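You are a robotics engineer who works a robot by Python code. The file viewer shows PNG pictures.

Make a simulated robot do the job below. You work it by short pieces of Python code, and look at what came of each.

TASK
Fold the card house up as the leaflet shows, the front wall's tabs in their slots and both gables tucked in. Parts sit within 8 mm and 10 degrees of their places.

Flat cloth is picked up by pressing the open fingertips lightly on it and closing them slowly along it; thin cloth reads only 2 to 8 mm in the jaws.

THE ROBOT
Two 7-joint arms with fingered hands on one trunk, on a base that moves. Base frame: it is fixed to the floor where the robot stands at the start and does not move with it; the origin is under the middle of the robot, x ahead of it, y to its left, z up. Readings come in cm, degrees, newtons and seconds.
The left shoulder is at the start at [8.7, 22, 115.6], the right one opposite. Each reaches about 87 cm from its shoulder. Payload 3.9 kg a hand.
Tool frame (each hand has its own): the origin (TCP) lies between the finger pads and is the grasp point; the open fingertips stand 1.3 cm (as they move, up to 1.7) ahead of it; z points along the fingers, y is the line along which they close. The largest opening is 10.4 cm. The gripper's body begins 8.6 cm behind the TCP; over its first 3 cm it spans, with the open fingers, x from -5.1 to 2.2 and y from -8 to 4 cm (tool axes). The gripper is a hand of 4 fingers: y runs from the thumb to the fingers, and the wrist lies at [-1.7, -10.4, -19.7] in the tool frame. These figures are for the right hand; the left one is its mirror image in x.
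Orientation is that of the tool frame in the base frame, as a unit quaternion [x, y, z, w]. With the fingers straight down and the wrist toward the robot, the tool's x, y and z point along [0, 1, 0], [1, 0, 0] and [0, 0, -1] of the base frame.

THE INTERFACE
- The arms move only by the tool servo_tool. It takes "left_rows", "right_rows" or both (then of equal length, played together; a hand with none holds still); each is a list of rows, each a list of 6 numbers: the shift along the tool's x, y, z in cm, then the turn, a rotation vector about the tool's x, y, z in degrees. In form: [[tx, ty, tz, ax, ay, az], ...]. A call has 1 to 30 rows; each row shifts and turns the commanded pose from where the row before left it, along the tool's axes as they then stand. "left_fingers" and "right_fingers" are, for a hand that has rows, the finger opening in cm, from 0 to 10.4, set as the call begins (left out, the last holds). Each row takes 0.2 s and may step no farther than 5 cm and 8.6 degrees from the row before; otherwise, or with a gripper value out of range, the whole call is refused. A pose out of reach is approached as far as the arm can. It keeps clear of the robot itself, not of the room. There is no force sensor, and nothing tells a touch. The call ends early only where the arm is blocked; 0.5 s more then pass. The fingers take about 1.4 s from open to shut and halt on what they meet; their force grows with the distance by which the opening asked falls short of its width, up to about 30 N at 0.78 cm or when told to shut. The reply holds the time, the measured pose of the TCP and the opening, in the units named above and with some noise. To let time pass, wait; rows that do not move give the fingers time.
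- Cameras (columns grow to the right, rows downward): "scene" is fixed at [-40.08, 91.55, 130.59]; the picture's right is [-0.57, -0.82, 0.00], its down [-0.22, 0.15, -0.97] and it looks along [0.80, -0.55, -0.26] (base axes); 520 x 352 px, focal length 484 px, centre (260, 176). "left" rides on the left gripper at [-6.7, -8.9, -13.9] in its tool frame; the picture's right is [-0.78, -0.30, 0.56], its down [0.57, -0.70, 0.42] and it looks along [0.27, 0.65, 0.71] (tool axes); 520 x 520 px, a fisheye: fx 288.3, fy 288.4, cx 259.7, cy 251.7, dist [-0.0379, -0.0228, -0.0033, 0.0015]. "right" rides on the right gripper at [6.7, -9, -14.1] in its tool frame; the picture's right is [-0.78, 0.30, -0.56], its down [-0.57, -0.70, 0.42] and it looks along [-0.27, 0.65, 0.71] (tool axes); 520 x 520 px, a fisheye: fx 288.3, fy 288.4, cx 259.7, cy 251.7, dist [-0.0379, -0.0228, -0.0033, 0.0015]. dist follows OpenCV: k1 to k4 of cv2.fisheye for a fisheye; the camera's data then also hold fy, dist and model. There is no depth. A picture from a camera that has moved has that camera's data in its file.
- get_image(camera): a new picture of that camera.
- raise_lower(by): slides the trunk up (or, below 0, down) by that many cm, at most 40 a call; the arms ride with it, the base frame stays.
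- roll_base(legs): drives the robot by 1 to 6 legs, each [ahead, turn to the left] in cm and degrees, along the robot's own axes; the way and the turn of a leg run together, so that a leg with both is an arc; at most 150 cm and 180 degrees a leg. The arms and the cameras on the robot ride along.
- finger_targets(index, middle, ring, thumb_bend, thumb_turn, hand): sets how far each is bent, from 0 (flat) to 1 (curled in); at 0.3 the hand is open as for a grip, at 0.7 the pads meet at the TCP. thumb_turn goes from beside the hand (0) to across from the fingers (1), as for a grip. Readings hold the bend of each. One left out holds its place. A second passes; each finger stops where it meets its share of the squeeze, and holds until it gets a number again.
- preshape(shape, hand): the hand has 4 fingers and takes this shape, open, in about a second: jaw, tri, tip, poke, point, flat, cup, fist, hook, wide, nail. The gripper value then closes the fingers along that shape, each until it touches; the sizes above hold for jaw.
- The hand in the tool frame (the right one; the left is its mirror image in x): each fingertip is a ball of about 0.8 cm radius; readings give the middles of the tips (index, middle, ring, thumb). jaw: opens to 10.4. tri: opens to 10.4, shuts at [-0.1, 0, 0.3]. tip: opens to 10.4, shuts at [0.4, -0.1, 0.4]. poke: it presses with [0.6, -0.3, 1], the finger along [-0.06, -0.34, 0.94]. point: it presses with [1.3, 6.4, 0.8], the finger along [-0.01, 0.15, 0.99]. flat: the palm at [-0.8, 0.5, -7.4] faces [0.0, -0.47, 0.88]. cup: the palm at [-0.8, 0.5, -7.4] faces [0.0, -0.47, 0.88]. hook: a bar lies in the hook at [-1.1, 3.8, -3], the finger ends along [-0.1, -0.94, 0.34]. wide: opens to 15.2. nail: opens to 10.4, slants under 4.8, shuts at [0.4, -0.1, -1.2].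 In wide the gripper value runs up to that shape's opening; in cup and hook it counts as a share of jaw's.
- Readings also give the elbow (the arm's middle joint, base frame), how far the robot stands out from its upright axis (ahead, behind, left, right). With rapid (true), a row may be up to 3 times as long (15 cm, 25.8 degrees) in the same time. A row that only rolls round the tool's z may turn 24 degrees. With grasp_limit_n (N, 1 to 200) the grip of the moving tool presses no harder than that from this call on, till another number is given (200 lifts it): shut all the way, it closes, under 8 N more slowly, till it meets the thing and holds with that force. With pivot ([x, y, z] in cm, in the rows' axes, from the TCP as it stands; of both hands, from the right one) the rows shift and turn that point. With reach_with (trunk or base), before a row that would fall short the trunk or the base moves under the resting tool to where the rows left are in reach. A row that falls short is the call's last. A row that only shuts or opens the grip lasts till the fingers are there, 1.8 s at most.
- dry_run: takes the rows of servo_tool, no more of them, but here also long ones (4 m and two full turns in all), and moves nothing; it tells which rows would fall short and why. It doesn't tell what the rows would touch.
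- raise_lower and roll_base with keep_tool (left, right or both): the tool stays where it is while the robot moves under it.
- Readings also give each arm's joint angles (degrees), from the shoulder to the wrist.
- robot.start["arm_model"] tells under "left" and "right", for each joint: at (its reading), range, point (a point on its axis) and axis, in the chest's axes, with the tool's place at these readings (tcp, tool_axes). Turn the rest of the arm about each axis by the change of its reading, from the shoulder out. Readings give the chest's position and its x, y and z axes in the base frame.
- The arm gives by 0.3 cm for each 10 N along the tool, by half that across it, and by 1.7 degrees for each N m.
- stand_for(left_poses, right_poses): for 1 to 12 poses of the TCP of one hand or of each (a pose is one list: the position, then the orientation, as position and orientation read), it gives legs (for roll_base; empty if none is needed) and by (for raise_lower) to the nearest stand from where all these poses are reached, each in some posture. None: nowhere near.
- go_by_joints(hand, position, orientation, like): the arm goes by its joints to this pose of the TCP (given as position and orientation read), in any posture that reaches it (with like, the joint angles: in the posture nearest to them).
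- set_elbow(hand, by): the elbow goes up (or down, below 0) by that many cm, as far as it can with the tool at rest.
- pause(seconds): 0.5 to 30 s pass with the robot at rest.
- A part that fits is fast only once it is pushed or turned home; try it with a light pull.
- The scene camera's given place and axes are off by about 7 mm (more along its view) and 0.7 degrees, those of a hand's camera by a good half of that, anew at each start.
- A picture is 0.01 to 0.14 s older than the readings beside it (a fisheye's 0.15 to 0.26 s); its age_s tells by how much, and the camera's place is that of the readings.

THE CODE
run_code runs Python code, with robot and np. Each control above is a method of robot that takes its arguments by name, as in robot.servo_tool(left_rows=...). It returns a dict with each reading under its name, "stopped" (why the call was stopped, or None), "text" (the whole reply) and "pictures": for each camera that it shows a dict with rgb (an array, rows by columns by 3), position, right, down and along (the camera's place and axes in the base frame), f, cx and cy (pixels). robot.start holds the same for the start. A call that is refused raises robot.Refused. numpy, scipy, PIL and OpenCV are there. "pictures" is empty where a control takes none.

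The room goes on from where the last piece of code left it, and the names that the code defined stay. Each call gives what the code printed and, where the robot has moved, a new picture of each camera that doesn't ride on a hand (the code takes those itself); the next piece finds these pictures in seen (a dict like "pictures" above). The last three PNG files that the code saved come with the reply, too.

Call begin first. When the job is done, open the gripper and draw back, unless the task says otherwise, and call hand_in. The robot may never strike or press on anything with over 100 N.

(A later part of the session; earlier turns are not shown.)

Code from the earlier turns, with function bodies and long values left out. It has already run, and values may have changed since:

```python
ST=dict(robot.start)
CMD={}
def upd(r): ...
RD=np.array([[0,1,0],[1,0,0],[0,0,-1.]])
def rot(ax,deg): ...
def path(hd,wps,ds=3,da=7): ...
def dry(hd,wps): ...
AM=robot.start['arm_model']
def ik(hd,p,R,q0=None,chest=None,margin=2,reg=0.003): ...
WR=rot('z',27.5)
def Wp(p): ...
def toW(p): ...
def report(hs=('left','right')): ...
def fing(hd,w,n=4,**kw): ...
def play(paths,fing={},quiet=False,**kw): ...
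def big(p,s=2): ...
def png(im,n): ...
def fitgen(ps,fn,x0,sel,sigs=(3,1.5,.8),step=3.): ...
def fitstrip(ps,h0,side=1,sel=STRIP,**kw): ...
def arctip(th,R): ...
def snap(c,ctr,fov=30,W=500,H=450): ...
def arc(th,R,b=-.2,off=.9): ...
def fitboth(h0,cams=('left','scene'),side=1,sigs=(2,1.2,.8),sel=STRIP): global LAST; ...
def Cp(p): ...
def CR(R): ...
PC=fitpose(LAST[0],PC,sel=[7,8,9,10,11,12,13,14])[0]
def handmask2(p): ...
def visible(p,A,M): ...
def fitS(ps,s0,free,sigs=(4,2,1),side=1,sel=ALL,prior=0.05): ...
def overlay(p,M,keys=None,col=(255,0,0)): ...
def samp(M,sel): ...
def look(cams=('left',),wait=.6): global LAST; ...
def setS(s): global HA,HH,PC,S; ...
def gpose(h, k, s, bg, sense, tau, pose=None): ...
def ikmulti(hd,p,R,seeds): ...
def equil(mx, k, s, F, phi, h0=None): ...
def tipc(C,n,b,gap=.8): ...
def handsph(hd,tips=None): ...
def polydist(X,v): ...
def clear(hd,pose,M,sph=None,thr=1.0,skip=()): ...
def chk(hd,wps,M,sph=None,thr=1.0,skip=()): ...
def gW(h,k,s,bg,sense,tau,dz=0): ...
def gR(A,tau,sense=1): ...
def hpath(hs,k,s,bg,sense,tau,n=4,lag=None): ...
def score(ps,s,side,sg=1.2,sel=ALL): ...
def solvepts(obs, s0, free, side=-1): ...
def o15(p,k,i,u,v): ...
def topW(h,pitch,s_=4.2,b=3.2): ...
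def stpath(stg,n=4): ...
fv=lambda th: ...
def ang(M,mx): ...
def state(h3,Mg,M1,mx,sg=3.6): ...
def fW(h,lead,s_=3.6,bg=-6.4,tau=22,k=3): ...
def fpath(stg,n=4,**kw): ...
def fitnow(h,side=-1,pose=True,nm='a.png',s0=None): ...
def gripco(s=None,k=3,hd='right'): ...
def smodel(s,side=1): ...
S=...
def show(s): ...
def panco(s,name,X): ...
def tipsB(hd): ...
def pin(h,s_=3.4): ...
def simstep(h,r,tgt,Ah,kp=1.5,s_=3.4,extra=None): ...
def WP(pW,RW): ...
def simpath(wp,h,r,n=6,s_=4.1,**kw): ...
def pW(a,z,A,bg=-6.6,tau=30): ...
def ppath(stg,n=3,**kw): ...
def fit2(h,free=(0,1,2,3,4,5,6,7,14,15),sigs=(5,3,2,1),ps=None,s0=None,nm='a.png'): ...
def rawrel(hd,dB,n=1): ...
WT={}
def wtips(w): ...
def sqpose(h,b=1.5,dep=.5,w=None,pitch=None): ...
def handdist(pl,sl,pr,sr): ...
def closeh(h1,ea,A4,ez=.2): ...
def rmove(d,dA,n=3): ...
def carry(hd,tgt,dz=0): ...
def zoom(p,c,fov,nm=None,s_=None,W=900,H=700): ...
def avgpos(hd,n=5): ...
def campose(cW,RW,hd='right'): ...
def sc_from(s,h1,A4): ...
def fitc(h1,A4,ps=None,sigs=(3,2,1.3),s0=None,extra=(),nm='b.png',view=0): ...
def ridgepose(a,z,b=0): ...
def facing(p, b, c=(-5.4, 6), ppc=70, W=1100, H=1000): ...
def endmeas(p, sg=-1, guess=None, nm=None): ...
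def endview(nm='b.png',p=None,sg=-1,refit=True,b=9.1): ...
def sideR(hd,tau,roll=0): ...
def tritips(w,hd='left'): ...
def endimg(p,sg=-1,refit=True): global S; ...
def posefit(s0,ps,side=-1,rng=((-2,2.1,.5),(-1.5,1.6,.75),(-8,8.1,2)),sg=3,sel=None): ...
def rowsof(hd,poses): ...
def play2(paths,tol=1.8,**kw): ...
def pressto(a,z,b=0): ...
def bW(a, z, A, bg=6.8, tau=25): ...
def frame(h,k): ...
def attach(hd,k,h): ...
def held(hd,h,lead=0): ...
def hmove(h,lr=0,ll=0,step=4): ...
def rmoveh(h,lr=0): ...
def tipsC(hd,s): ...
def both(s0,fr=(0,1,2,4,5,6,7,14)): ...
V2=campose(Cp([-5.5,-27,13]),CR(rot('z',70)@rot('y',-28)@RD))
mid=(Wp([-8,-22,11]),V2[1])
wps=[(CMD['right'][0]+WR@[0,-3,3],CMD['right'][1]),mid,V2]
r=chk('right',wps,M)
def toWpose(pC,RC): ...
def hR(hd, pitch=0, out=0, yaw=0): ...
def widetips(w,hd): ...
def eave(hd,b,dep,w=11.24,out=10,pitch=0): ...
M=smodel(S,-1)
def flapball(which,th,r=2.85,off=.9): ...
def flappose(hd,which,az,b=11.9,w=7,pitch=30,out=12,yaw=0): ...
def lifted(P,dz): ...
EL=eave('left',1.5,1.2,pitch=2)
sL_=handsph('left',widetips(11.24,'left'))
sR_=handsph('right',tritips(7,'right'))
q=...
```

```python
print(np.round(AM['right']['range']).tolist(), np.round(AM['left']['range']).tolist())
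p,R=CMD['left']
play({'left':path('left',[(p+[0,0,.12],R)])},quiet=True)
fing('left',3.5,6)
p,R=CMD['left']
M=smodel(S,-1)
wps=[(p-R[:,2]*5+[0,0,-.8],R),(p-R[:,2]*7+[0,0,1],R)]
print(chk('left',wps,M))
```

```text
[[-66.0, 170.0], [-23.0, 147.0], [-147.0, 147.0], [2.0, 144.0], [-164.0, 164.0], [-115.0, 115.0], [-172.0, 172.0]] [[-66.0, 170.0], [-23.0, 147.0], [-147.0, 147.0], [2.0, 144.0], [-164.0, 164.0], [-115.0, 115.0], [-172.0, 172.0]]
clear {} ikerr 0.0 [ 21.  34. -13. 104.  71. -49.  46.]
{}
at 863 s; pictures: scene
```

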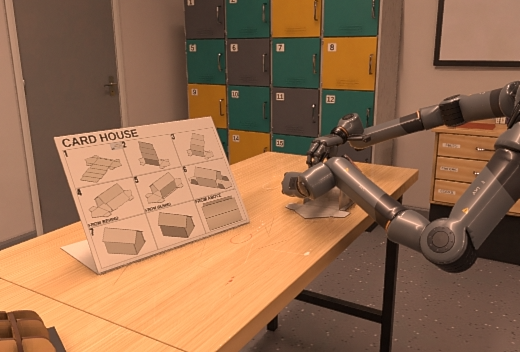

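```python
play({'left':path('left',wps)})
EL=eave('left',1.5,1.2,pitch=2)
up=lifted(EL,10)
wps=[(CMD['left'][0]+[0,0,9],CMD['left'][1]),up]
r=chk('left',wps,M)
play({'left':path('left',wps)})
upd(robot.preshape(shape='wide',hand='left'));fing('left',14,5)
report();print(np.round(ST['left_fingertips'],2).tolist())
look(('left','right'))
s=fit2([90.5,50,80.5,50],free=(0,1,2),sigs=(3,2,1))
```

```text
left W [-2.21 10.05  9.22] err [ 0.04  0.08 -0.1 ] 0.1deg w 3.5 q [21, 35, -13, 103, 72, -49, 46] t 863.8
clear {} ikerr 0.0 [ 56.  34. -46. 114.  36. -93.  72.]
left W [-8.16 -1.46 15.91] err [-0.09  0.04 -0.07] 0.2deg w 3.5 q [57, 36, -47, 114, 37, -92, 74] t 866.5
left W [-8.15 -1.42 15.94] err [-0.08  0.08 -0.04] 0.3deg w 13.93 q [57, 36, -47, 114, 37, -92, 74] t 868.9
right W [  2.69 -18.78   4.73] err [ 0.03  0.19 -0.13] 0.4deg w 4.08 q [60, 54, -76, 51, -15, 56, 81] t 868.9
[[-1.42, 7.65, -0.94], [1.09, 7.8, -0.77], [3.71, 7.8, -1.2], [0.0, -7.8, -0.97]]
pose [-2.72 -3.02 -1.42  0.28] h [90.5 50.  80.5 50. ] A [ 90.5 140.5 221.  271. ] g [0. 0.] fl [0. 0. 0. 0.] tilt [0. 0.]
at 870 s; pictures: scene, a.png
```

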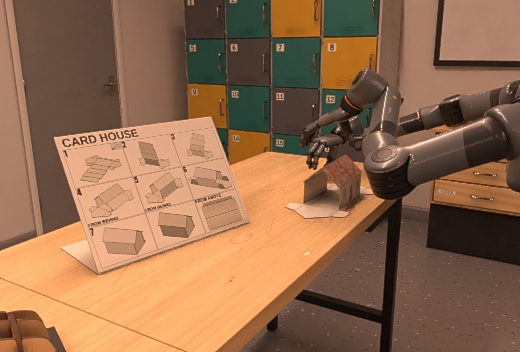

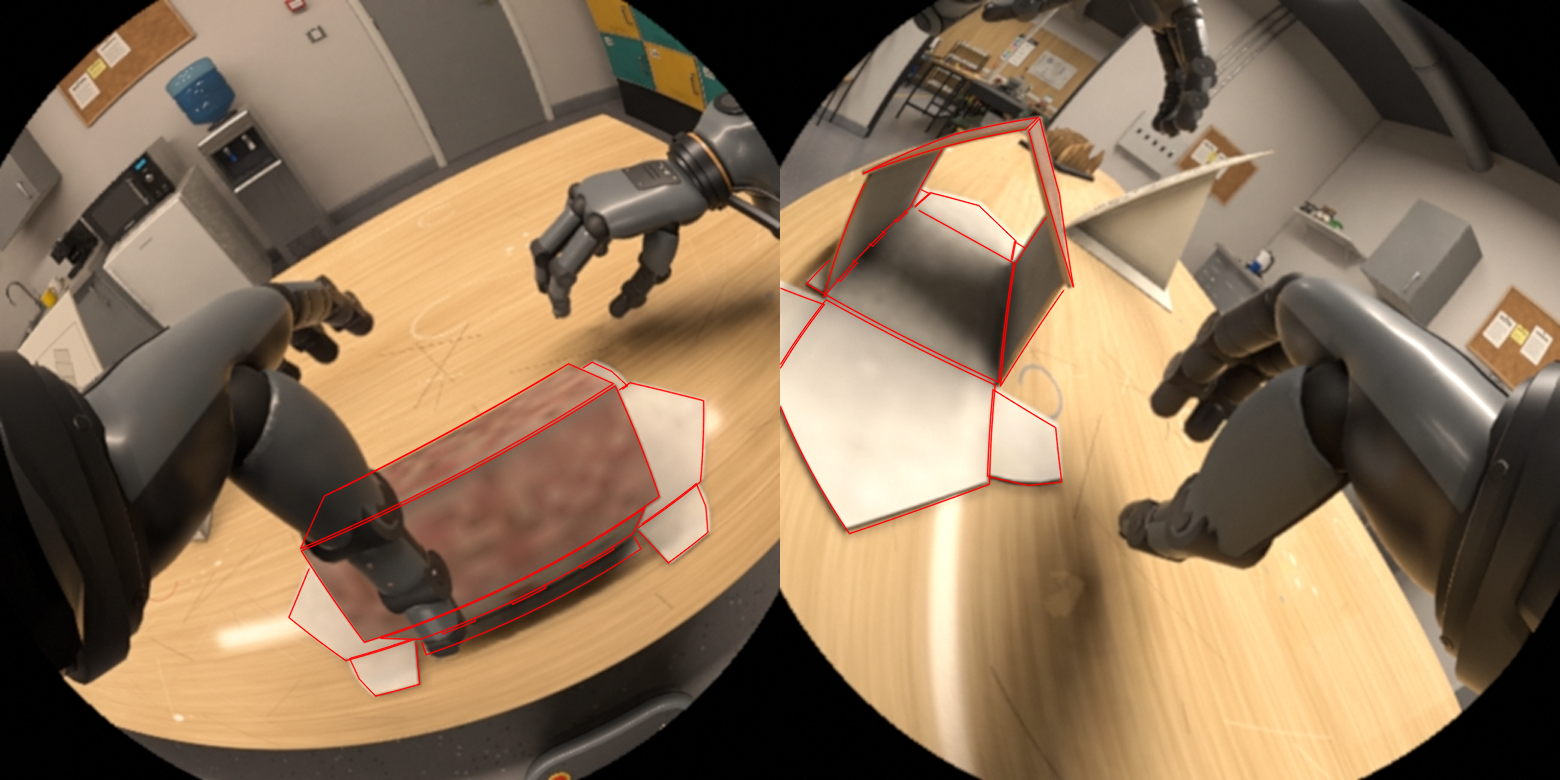

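```python
setS(s)
EL=eave('left',-1,1.3,pitch=2)
play({'left':path('left',[lifted(EL,5),EL],ds=2)})
fing('left',12.6,4)
r=fing('left',9.5,8,grasp_limit_n=12)
report(['left']);print(np.round(tipsC('left',S),2).tolist())
look(('left','right'))
s=fit2([90.5,50,80.5,50],free=(0,1,2),sigs=(3,2,1));endview('b.png',LAST[1],refit=False)
```

```text
pose [-2.72 -3.02 -1.42  0.28] h [90.5 50.  80.5 50. ] A [ 90.5 140.5 221.  271. ] g [0. 0.] fl [0. 0. 0. 0.] tilt [0. 0.]
left W [-8.05 -3.84  5.88] err [-0.01  0.05  0.  ] 0.3deg w 13.93 q [50, 32, -56, 109, 26, -82, 77] t 871.1
left W [-8.21 -3.81  6.14] err [-0.17  0.07  0.26] 0.5deg w 11.0 q [50, 32, -56, 109, 25, -82, 77] t 875.5
[[0.84, -2.14, 6.58], [0.66, 0.12, 6.04], [0.67, 2.61, 5.87], [-11.69, -0.96, 5.96]]
pose [-2.77 -3.07 -1.93  0.28] h [90.5 50.  80.5 50. ] A [ 90.5 140.5 221.  271. ] g [0. 0.] fl [0. 0. 0. 0.] tilt [0. 0.]
at 876 s; pictures: scene, a.png, b.png
```

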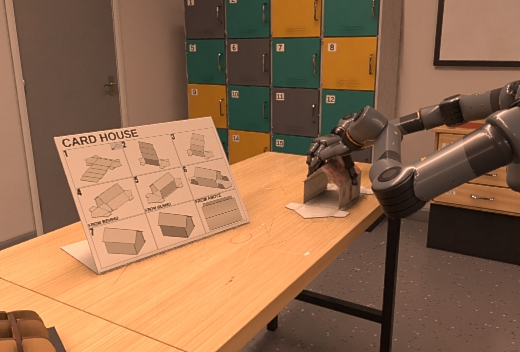

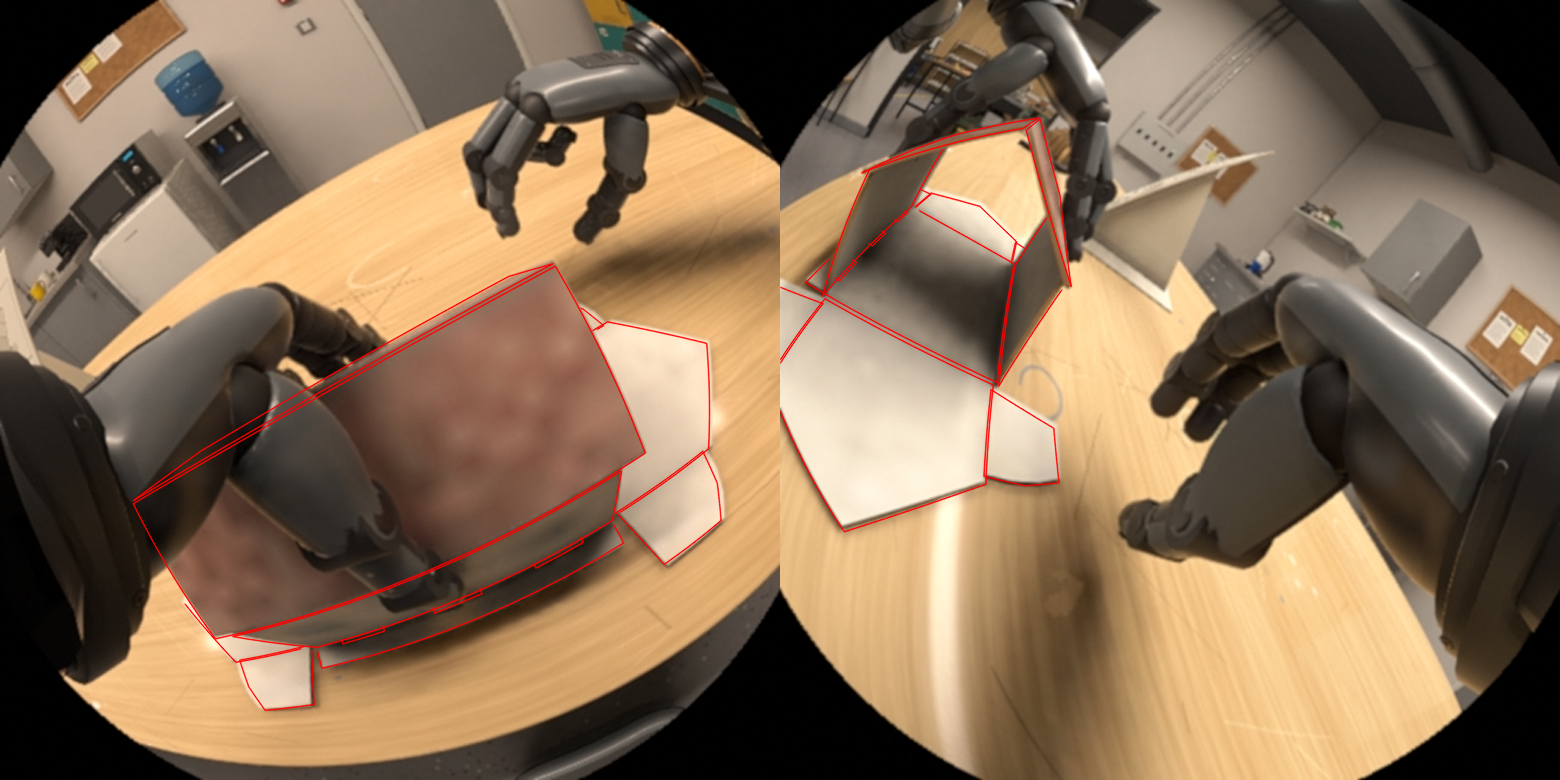

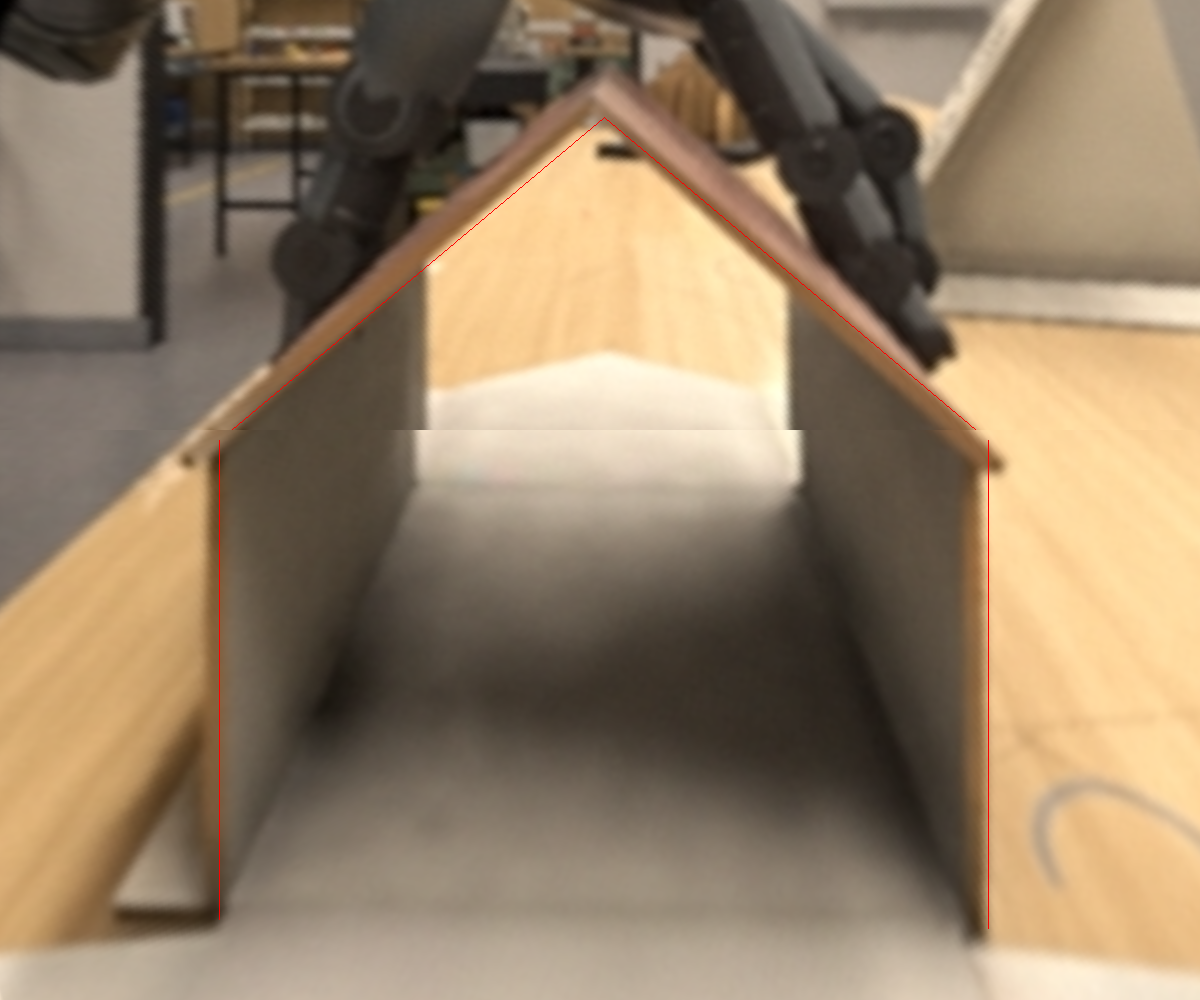

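```python
setS(s)
EL=CMD['left']
play({'left':path('left',[lifted(EL,2.25)],ds=.5)})
look(('left','right'))
s0=S.copy();s0[3]+=2
s2=fit2([90.5,50,80.5,50],free=(0,1,2,3,8,9,14,15),sigs=(4,2,1),s0=s0)
```

```text
pose [-2.77 -3.07 -1.93  0.28] h [90.5 50.  80.5 50. ] A [ 90.5 140.5 221.  271. ] g [0. 0.] fl [0. 0. 0. 0.] tilt [0. 0.]
left W [-7.99 -3.79  8.28] err [0.04 0.09 0.15] 0.2deg w 10.93 q [52, 33, -55, 110, 29, -84, 77] t 877.5
pose [-2.91 -2.84 -2.62  2.38] h [90.5 50.  80.5 50. ] A [ 90.5 140.5 221.  271. ] g [2. 1.] fl [0. 0. 0. 0.] tilt [1.7 2.2]
at 878 s; pictures: scene, a.png
```

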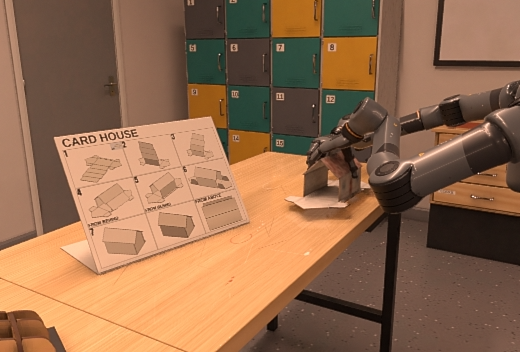

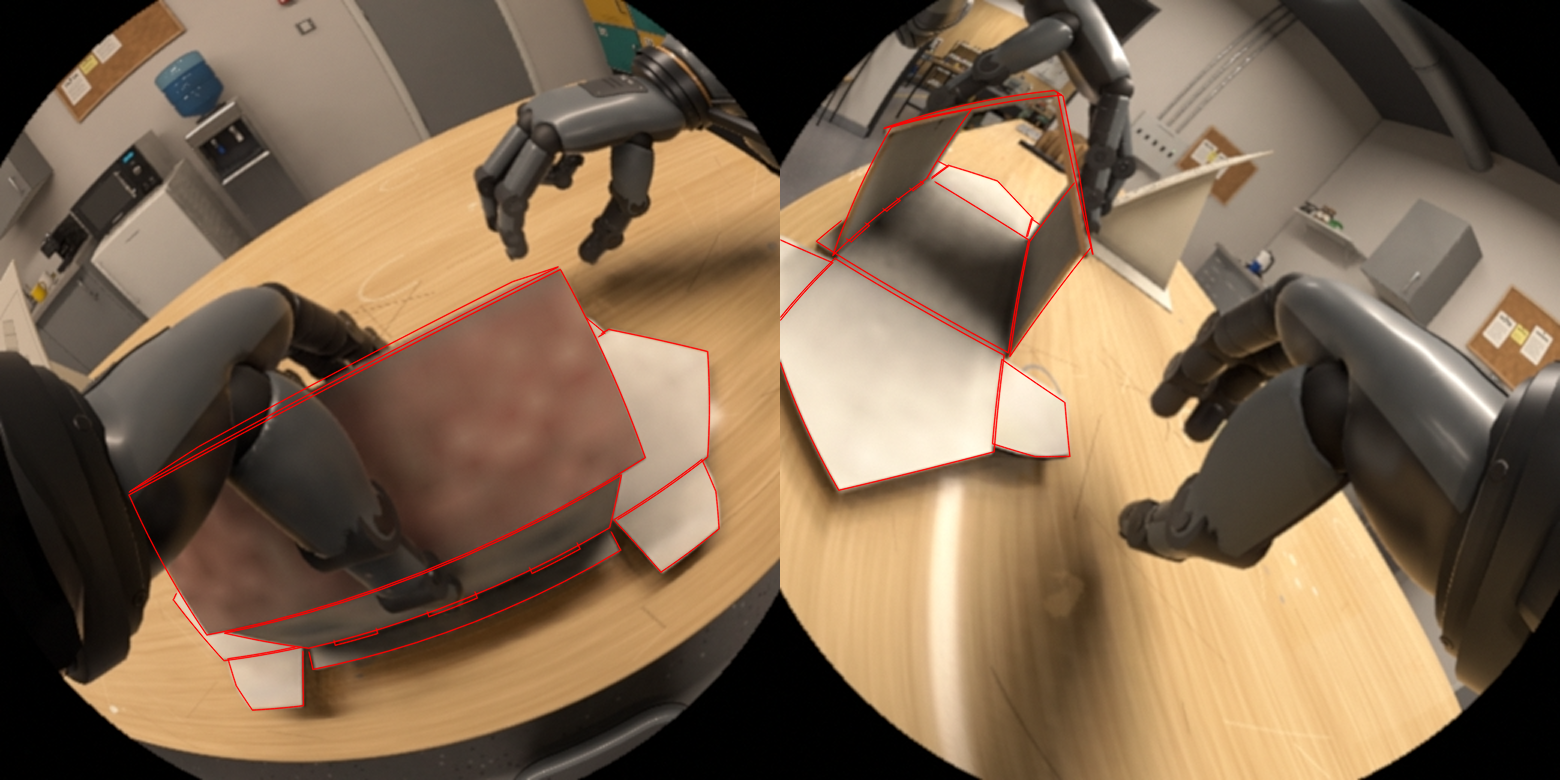

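```python
M2=smodel(s2,1)
print({k:np.round([toW(p) for p in M2[k]],2).tolist() for k in M2 if k.startswith('flapR')})
fing('right',7,4)
print(np.round(ST['right_fingertips'],2).tolist(), tritips(7,'right').round(2).tolist())
F0=flappose('right','f',(-16.6,1.05))
hov=(F0[0]+[0,0,4],F0[1])
mid=(Wp([-6,-24,13]),F0[1])
wps=[(CMD['right'][0]+WR@[0,-2,5],CMD['right'][1]),mid,(Wp([-15,-19,12]),F0[1]),hov]
chk('right',wps,smodel(s2,-1));dry('right',wps)
sl=handsph('left');sr=handsph('right')
print(min(handdist(CMD['left'],sl,ps,sr) for ps in path('right',wps)))
```

```text
{'flapRb': [[-3.43, -11.82, 2.05], [0.36, -12.89, 1.93], [0.18, -16.69, 1.88], [-1.69, -17.5, 1.92], [-3.7, -17.71, 1.97]], 'flapRf': [[-13.89, -11.34, 2.35], [-17.76, -12.06, 2.45], [-17.93, -15.86, 2.4], [-16.15, -16.84, 2.34], [-14.16, -17.23, 2.28]]}
[[1.07, 4.15, 0.41], [-1.12, 4.16, 0.39], [-2.94, -0.79, -5.36], [-0.03, -4.38, 0.31]] [[1.07, 4.17, 0.46], [-1.13, 4.31, 0.36], [-2.98, -0.6, -5.39], [0.01, -4.37, 0.26]]
clear {} ikerr 0.1 [ -5.  38. -32. 138. -20. -61.  64.]
every row is in reach
right fingertips at the last pose, as now bent (base frame): [[64.0, -16.1, 94.3], [64.9, -18.1, 93.8], [59.5, -23.3, 96.0], [57.3, -19.5, 90.0]]
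(np.float64(7.1), 'cam', 'cam')
at 880 s; pictures: scene
```

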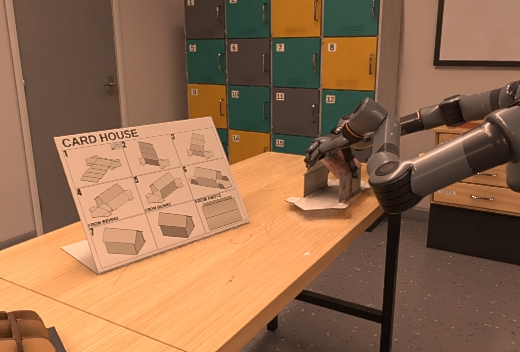

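```python
play({'right':path('right',wps)})
play({'right':path('right',[F0],ds=1)})
print(np.round(tipsC('right',S),2).tolist())
look(('left','right'))
s2=fit2([90.5,50,80.5,50],free=(0,1,2,3,9,14,15),sigs=(3,2,1),s0=s2)
```

```text
right W [-16.01 -14.9    7.34] err [ 0.12  0.14 -0.07] 0.5deg w 6.81 q [41, 81, -78, 141, -17, -65, 117] t 884.5
right W [-16.13 -14.75   3.37] err [-0.01  0.29 -0.04] 0.5deg w 6.76 q [37, 77, -80, 135, -24, -64, 119] t 885.8
[[-9.16, -11.45, 5.27], [-9.16, -13.59, 4.82], [-16.32, -15.91, 6.9], [-16.55, -11.69, 1.07]]
pose [-3.06 -3.19 -1.93  2.75] h [90.5 50.  80.5 50. ] A [ 90.5 140.5 221.  271. ] g [ 2. -3.] fl [0. 0. 0. 0.] tilt [2.1 2. ]
at 886 s; pictures: scene, a.png
```

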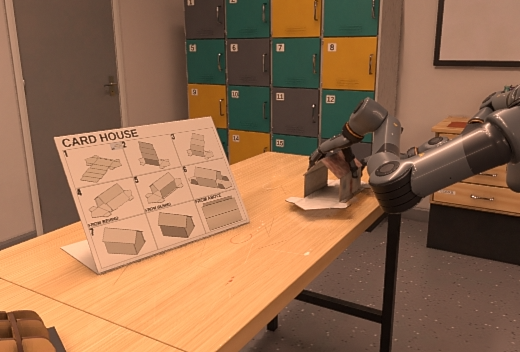

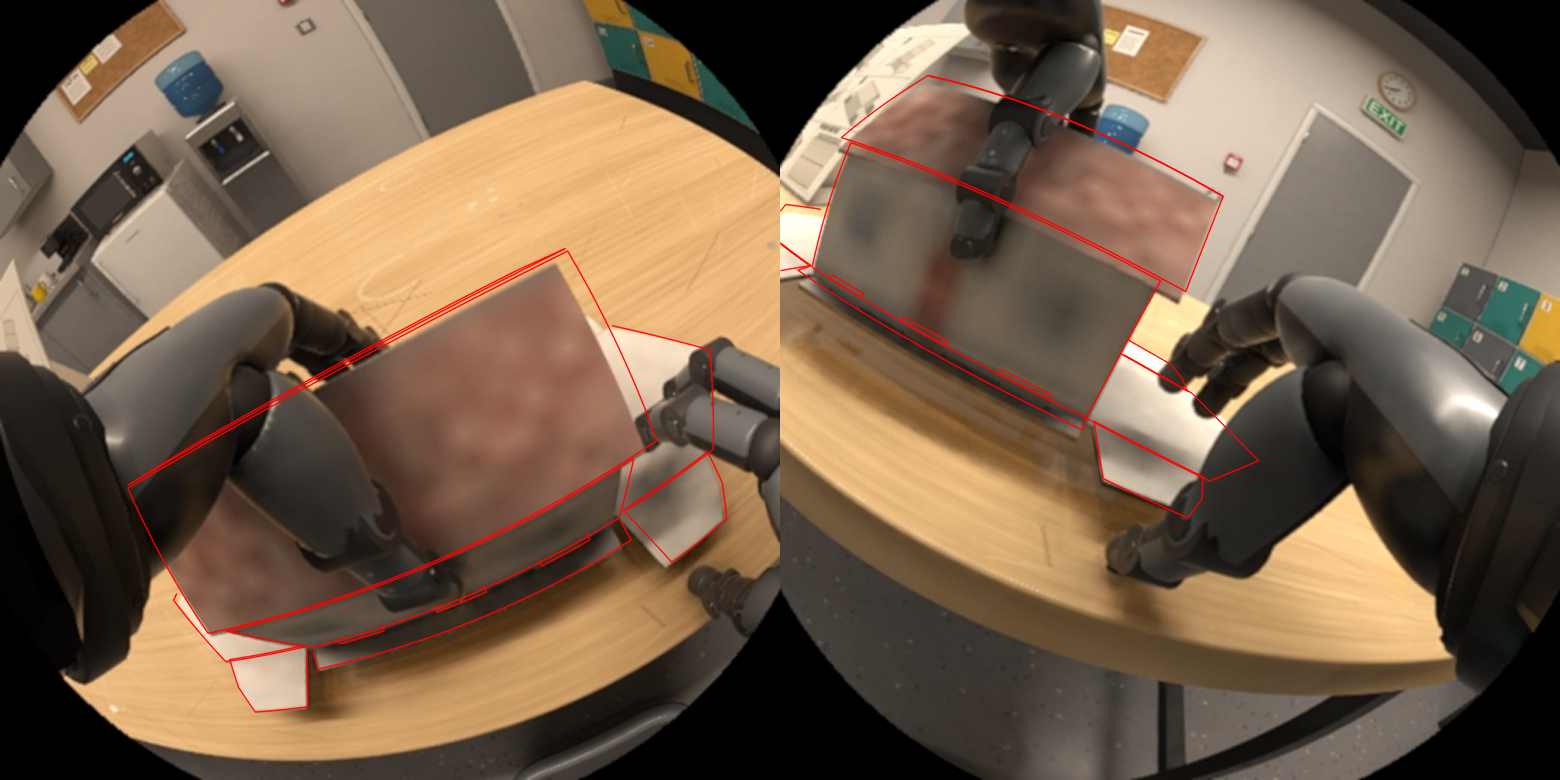

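```python
F1=flappose('right','f',(-13.55,1.05))
play({'right':path('right',[F1],ds=.7)})
a=look(('left','right'),wait=0)
play({'left':path('left',[EL],ds=.5)})
report();print(np.round(tipsC('right',S),2).tolist())
look(('left','right'))
png(np.vstack([np.hstack([big(p,1.4)['rgb'] for p in a]),np.hstack([big(p,1.4)['rgb'] for p in LAST])]),'a.png')
```

```text
right W [-13.21 -14.88   3.58] err [-0.14  0.26  0.17] 0.8deg w 7.2 q [41, 75, -79, 131, -20, -61, 118] t 887.9
left W [-8.01 -3.88  6.35] err [0.03 0.   0.47] 0.4deg w 8.67 q [51, 32, -56, 109, 26, -82, 77] t 889.4
left W [-8.01 -3.88  6.35] err [0.03 0.   0.47] 0.4deg w 8.67 q [51, 32, -56, 109, 26, -82, 77] t 889.4
right W [-13.02 -14.92   3.3 ] err [ 0.05  0.22 -0.11] 0.4deg w 6.68 q [40, 75, -79, 130, -21, -61, 119] t 889.4
[[-6.05, -11.53, 5.21], [-6.05, -13.67, 4.76], [-13.22, -15.97, 6.82], [-13.38, -11.59, 0.95]]
at 890 s; pictures: scene, a.png
```

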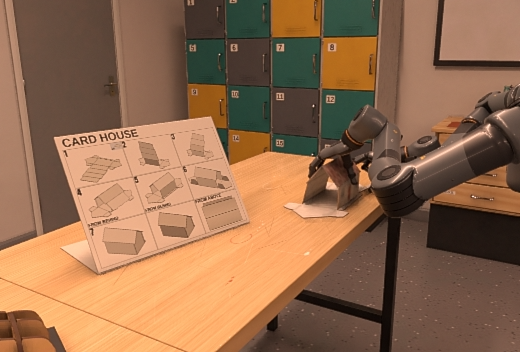

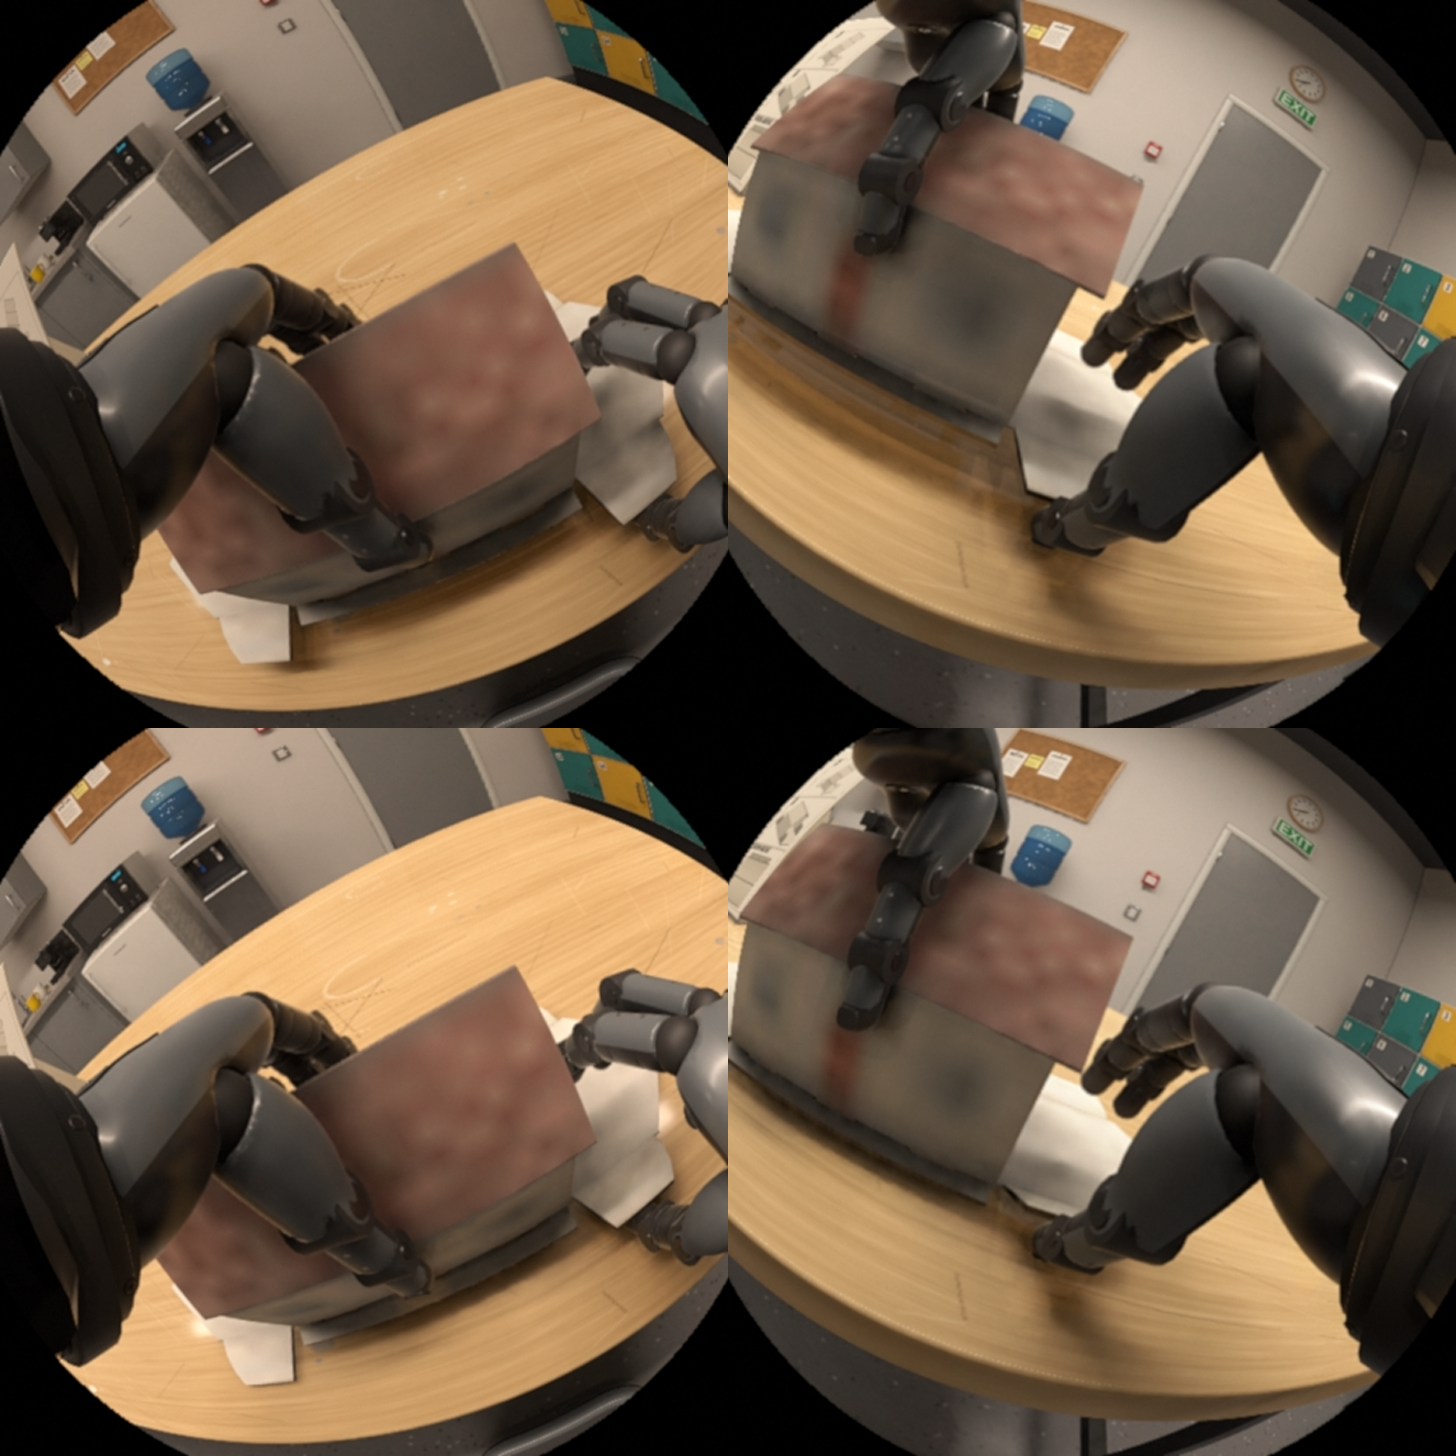

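```python
print(np.round(tipsC('left',S),2).tolist())
s0=S.copy();s0[13]=25;s0[9]=5
s3=fit2([100,30,100,30],free=(0,1,2,4,5,6,7,9,13,14,15),sigs=(5,3,2,1),s0=s0)
png(np.hstack([big(seen['scene'],4)['rgb'][550:1000,1000:1700]]),'b.png')
```

```text
[[-0.06, -2.15, 6.43], [0.08, 0.11, 6.01], [0.43, 2.54, 5.9], [-11.42, -1.06, 6.04]]
pose [-2.37 -3.42 -2.8   0.28] h [107.2  22.5 100.6  23.3] A [107.2 129.7 230.2 253.6] g [0. 7.] fl [ 0.  0.  0. 13.] tilt [-0.7 -0.2]
at 890 s; pictures: a.png, b.png
```

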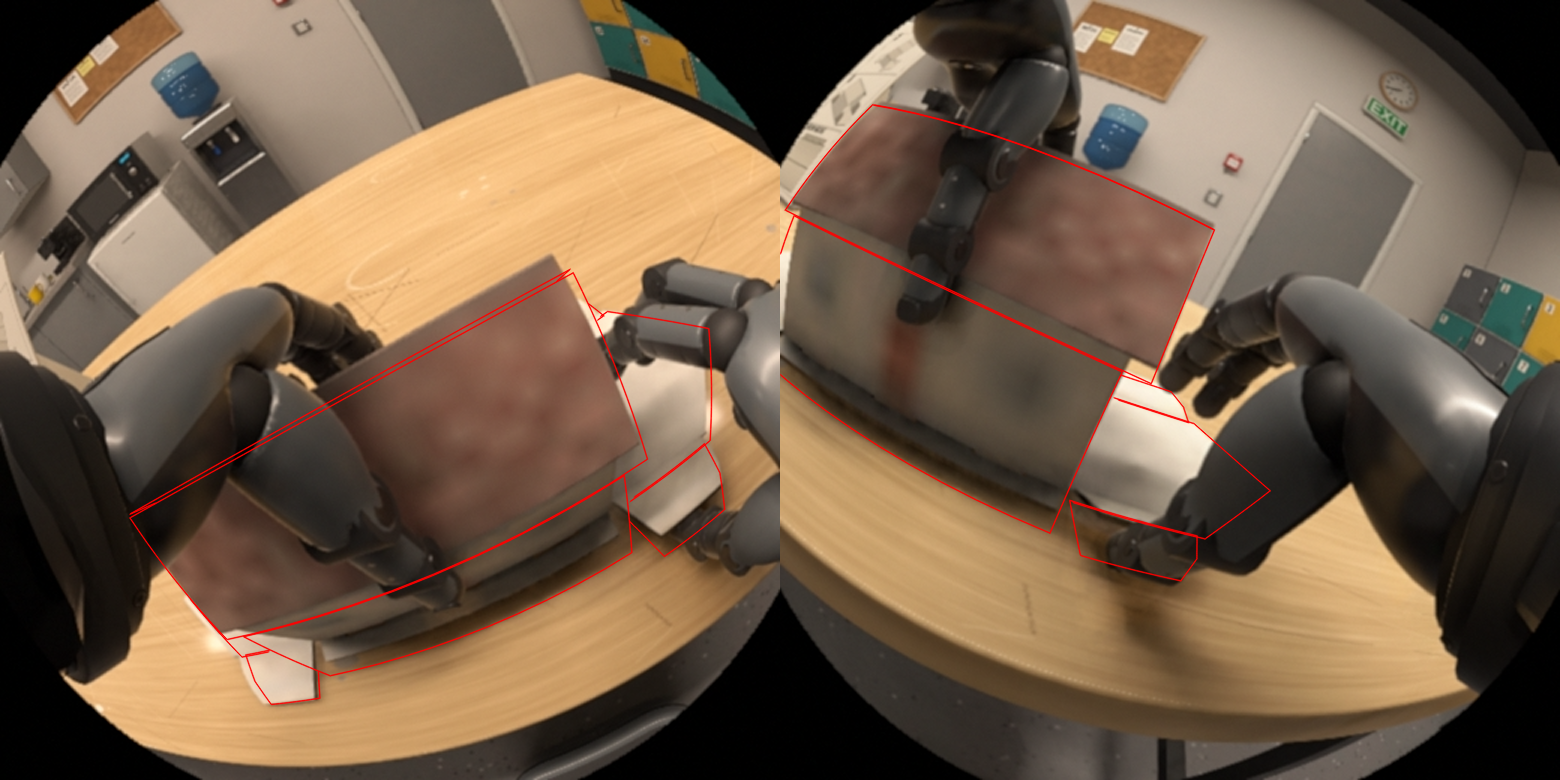

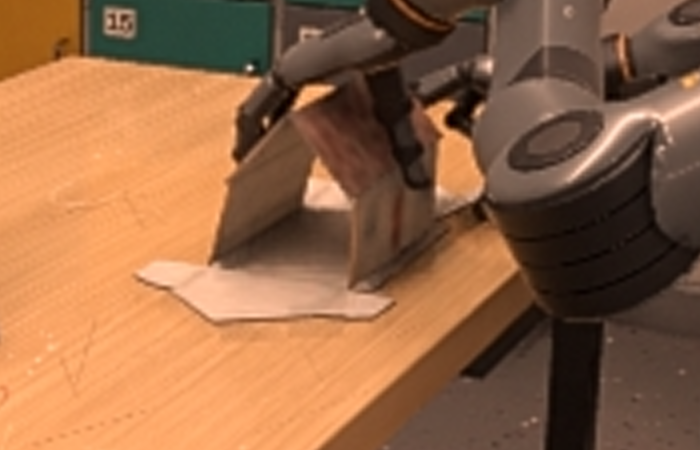

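```python
best=[]
for h1,A4 in ((98,264),(102,266),(102,262)):
    s0=S.copy();s0[:3]=[-2.4,-3.2,-2.5];s0[13]=30;s0[9]=7;h=closeh(h1,-10.85,A4,.03);s0[4:8]=np.cumsum(h)
    ss=fitS(LAST,s0,[0,1,2,4,5,6,7,9,13,14,15],sigs=(3,2,1),side=-1);show(ss);best.append(ss);print(pin(np.diff(np.r_[0,ss[4:8]])))
png(np.hstack([overlay(big(p,1.8),smodel(best[1],-1)) for p in LAST]),'a.png')
png(np.hstack([zoom(LAST[0],[-10.8,0,1],60,W=950,H=700),zoom(LAST[1],[-10.8,-3,.5],60,W=950,H=700)]),'b.png')
```

```text
pose [-2.21 -3.18 -1.62  0.28] h [98.5 36.1 90.8 46.5] A [ 98.5 134.6 225.4 271.9] g [0. 8.] fl [ 0.  0.  0. 34.] tilt [1.  0.7]
(array([-10.83,   3.65]), np.float64(271.86758571713375), array([-10.71,  -0.06]))
pose [-2.17 -3.26 -1.84  0.28] h [102.   30.6  94.2  45.7] A [102.  132.6 226.8 272.5] g [0. 6.] fl [ 0.  0.  0. 33.] tilt [ 1.2 -0.2]
(array([-10.91,   3.62]), np.float64(272.4612871663093), array([-10.76,  -0.08]))
pose [-2.18 -3.26 -1.91  0.28] h [106.9  22.  101.4  29.5] A [106.9 128.9 230.3 259.8] g [0. 6.] fl [ 0.  0.  0. 33.] tilt [ 1.2 -0.2]
(array([-11.56,   3.54]), np.float64(259.7537125530813), array([-12.22,  -0.11]))
at 890 s; pictures: a.png, b.png
```

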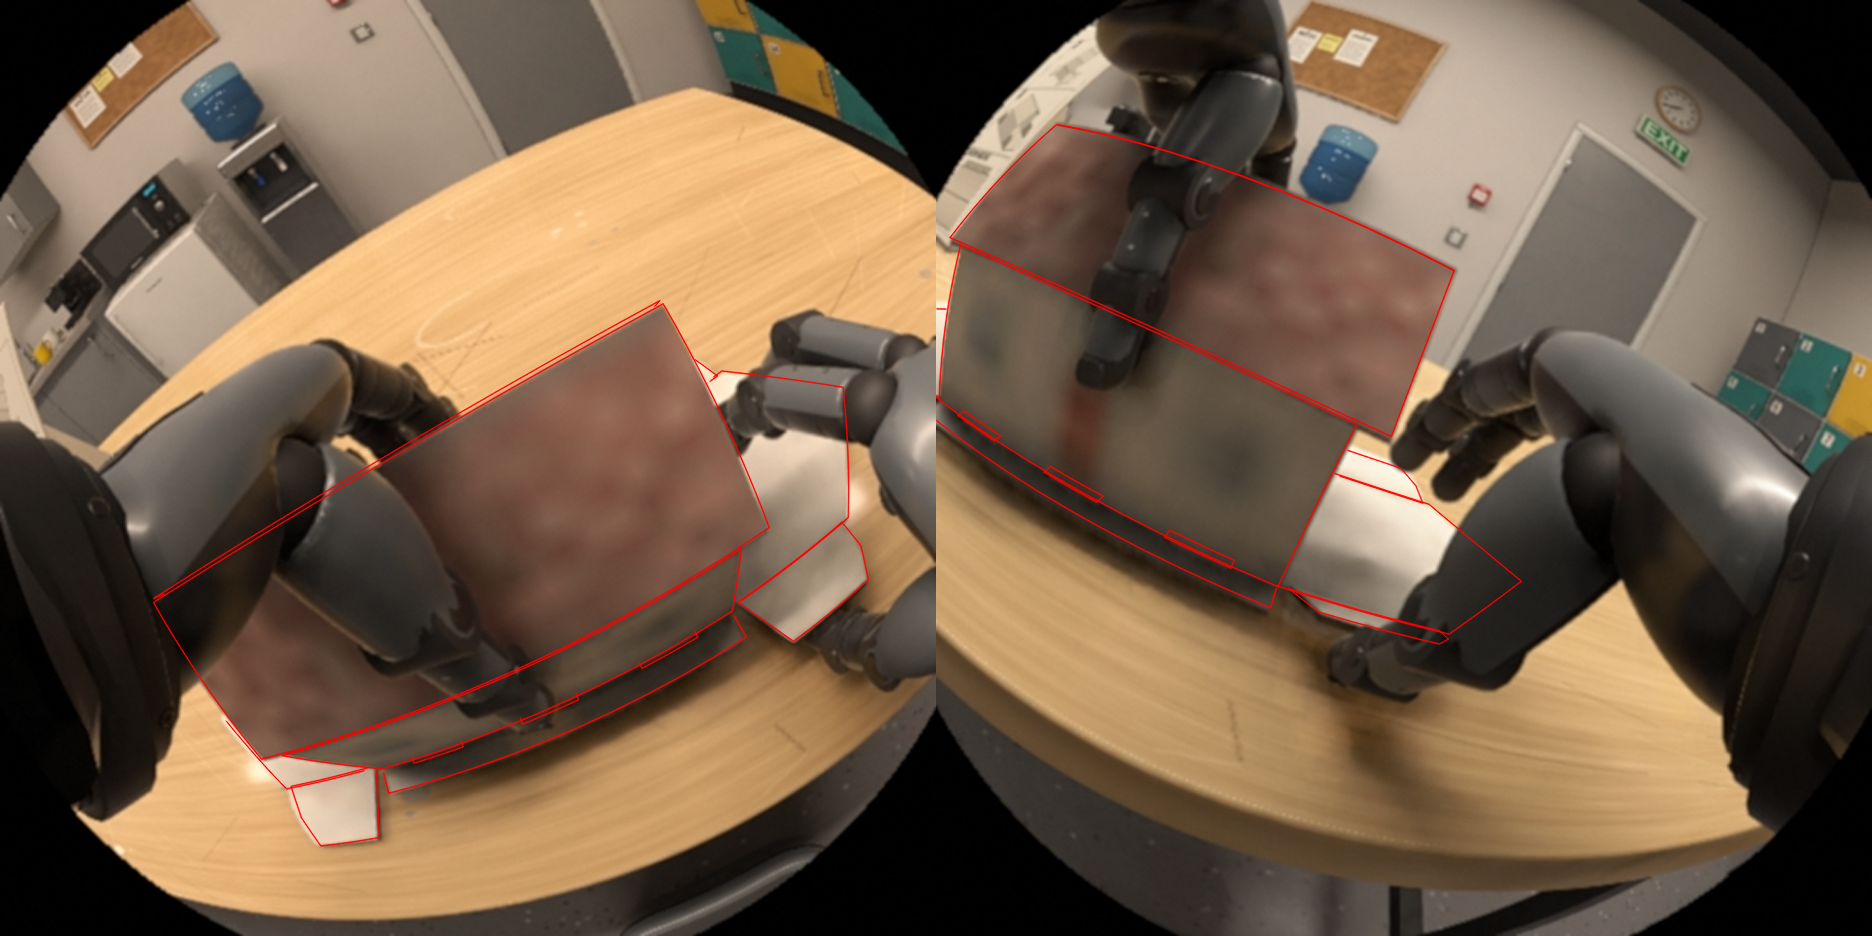

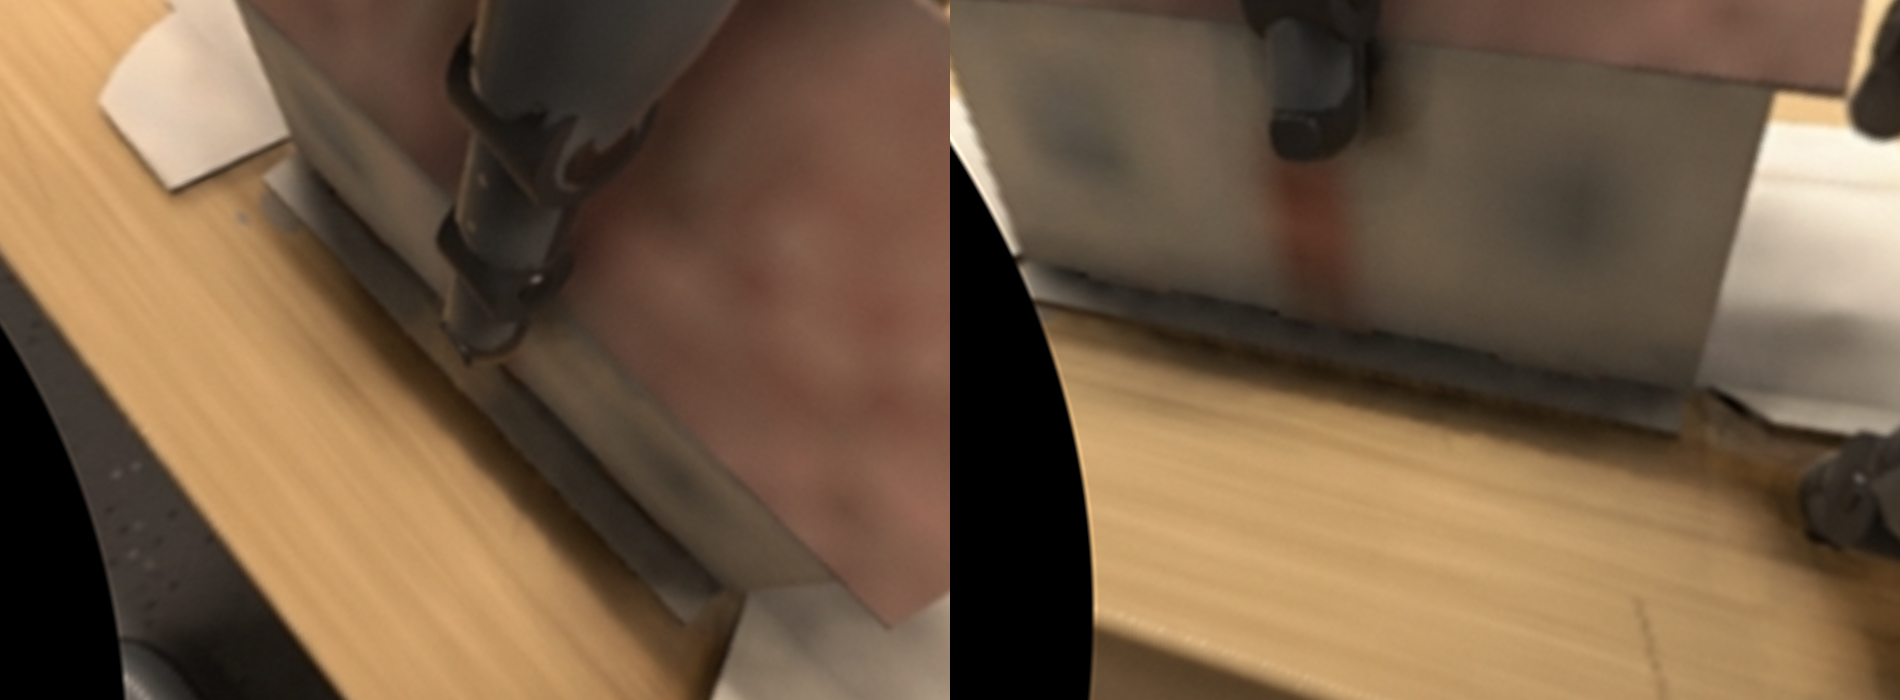

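```python
s=best[1].copy();s[14:]=0;setS(s)
P=[flappose('right','f',flapball('f',t)) for t in (40,50,60,70,80,90,96,101)]
play({'right':path('right',P,ds=.5)})
report(['left']);print(np.round(tipsC('right',S),2).tolist())
look(('left','right'))
s0=S.copy();s0[13]=98;s0[9]=5
ss=fitS(LAST,s0,[0,1,2,4,5,6,7,9,13],sigs=(3,2,1),side=-1);show(ss)
png(np.hstack([overlay(big(p,1.8),smodel(ss,-1)) for p in LAST]),'a.png')
```

```text
pose [-2.17 -3.26 -1.84  0.28] h [102.   30.6  94.2  45.7] A [102.  132.6 226.8 272.5] g [0. 6.] fl [ 0.  0.  0. 33.] tilt [0. 0.]
right W [ -9.8  -15.19   5.37] err [ 0.02  0.25 -0.13] 0.4deg w 7.07 q [44, 74, -76, 128, -14, -58, 116] t 893.2
left W [-8.16 -3.74  6.16] err [-0.12  0.14  0.28] 0.3deg w 9.45 q [51, 32, -56, 109, 26, -82, 77] t 893.2
[[-3.45, -11.5, 7.28], [-3.46, -13.64, 6.83], [-10.62, -15.94, 8.89], [-10.85, -11.69, 2.98]]
pose [-2.18 -3.13 -0.91  0.28] h [98.2 33.1 88.  52.9] A [ 98.2 131.2 219.3 272.2] g [0. 4.] fl [  0.   0.   0. 116.] tilt [0. 0.]
at 894 s; pictures: scene, a.png
```

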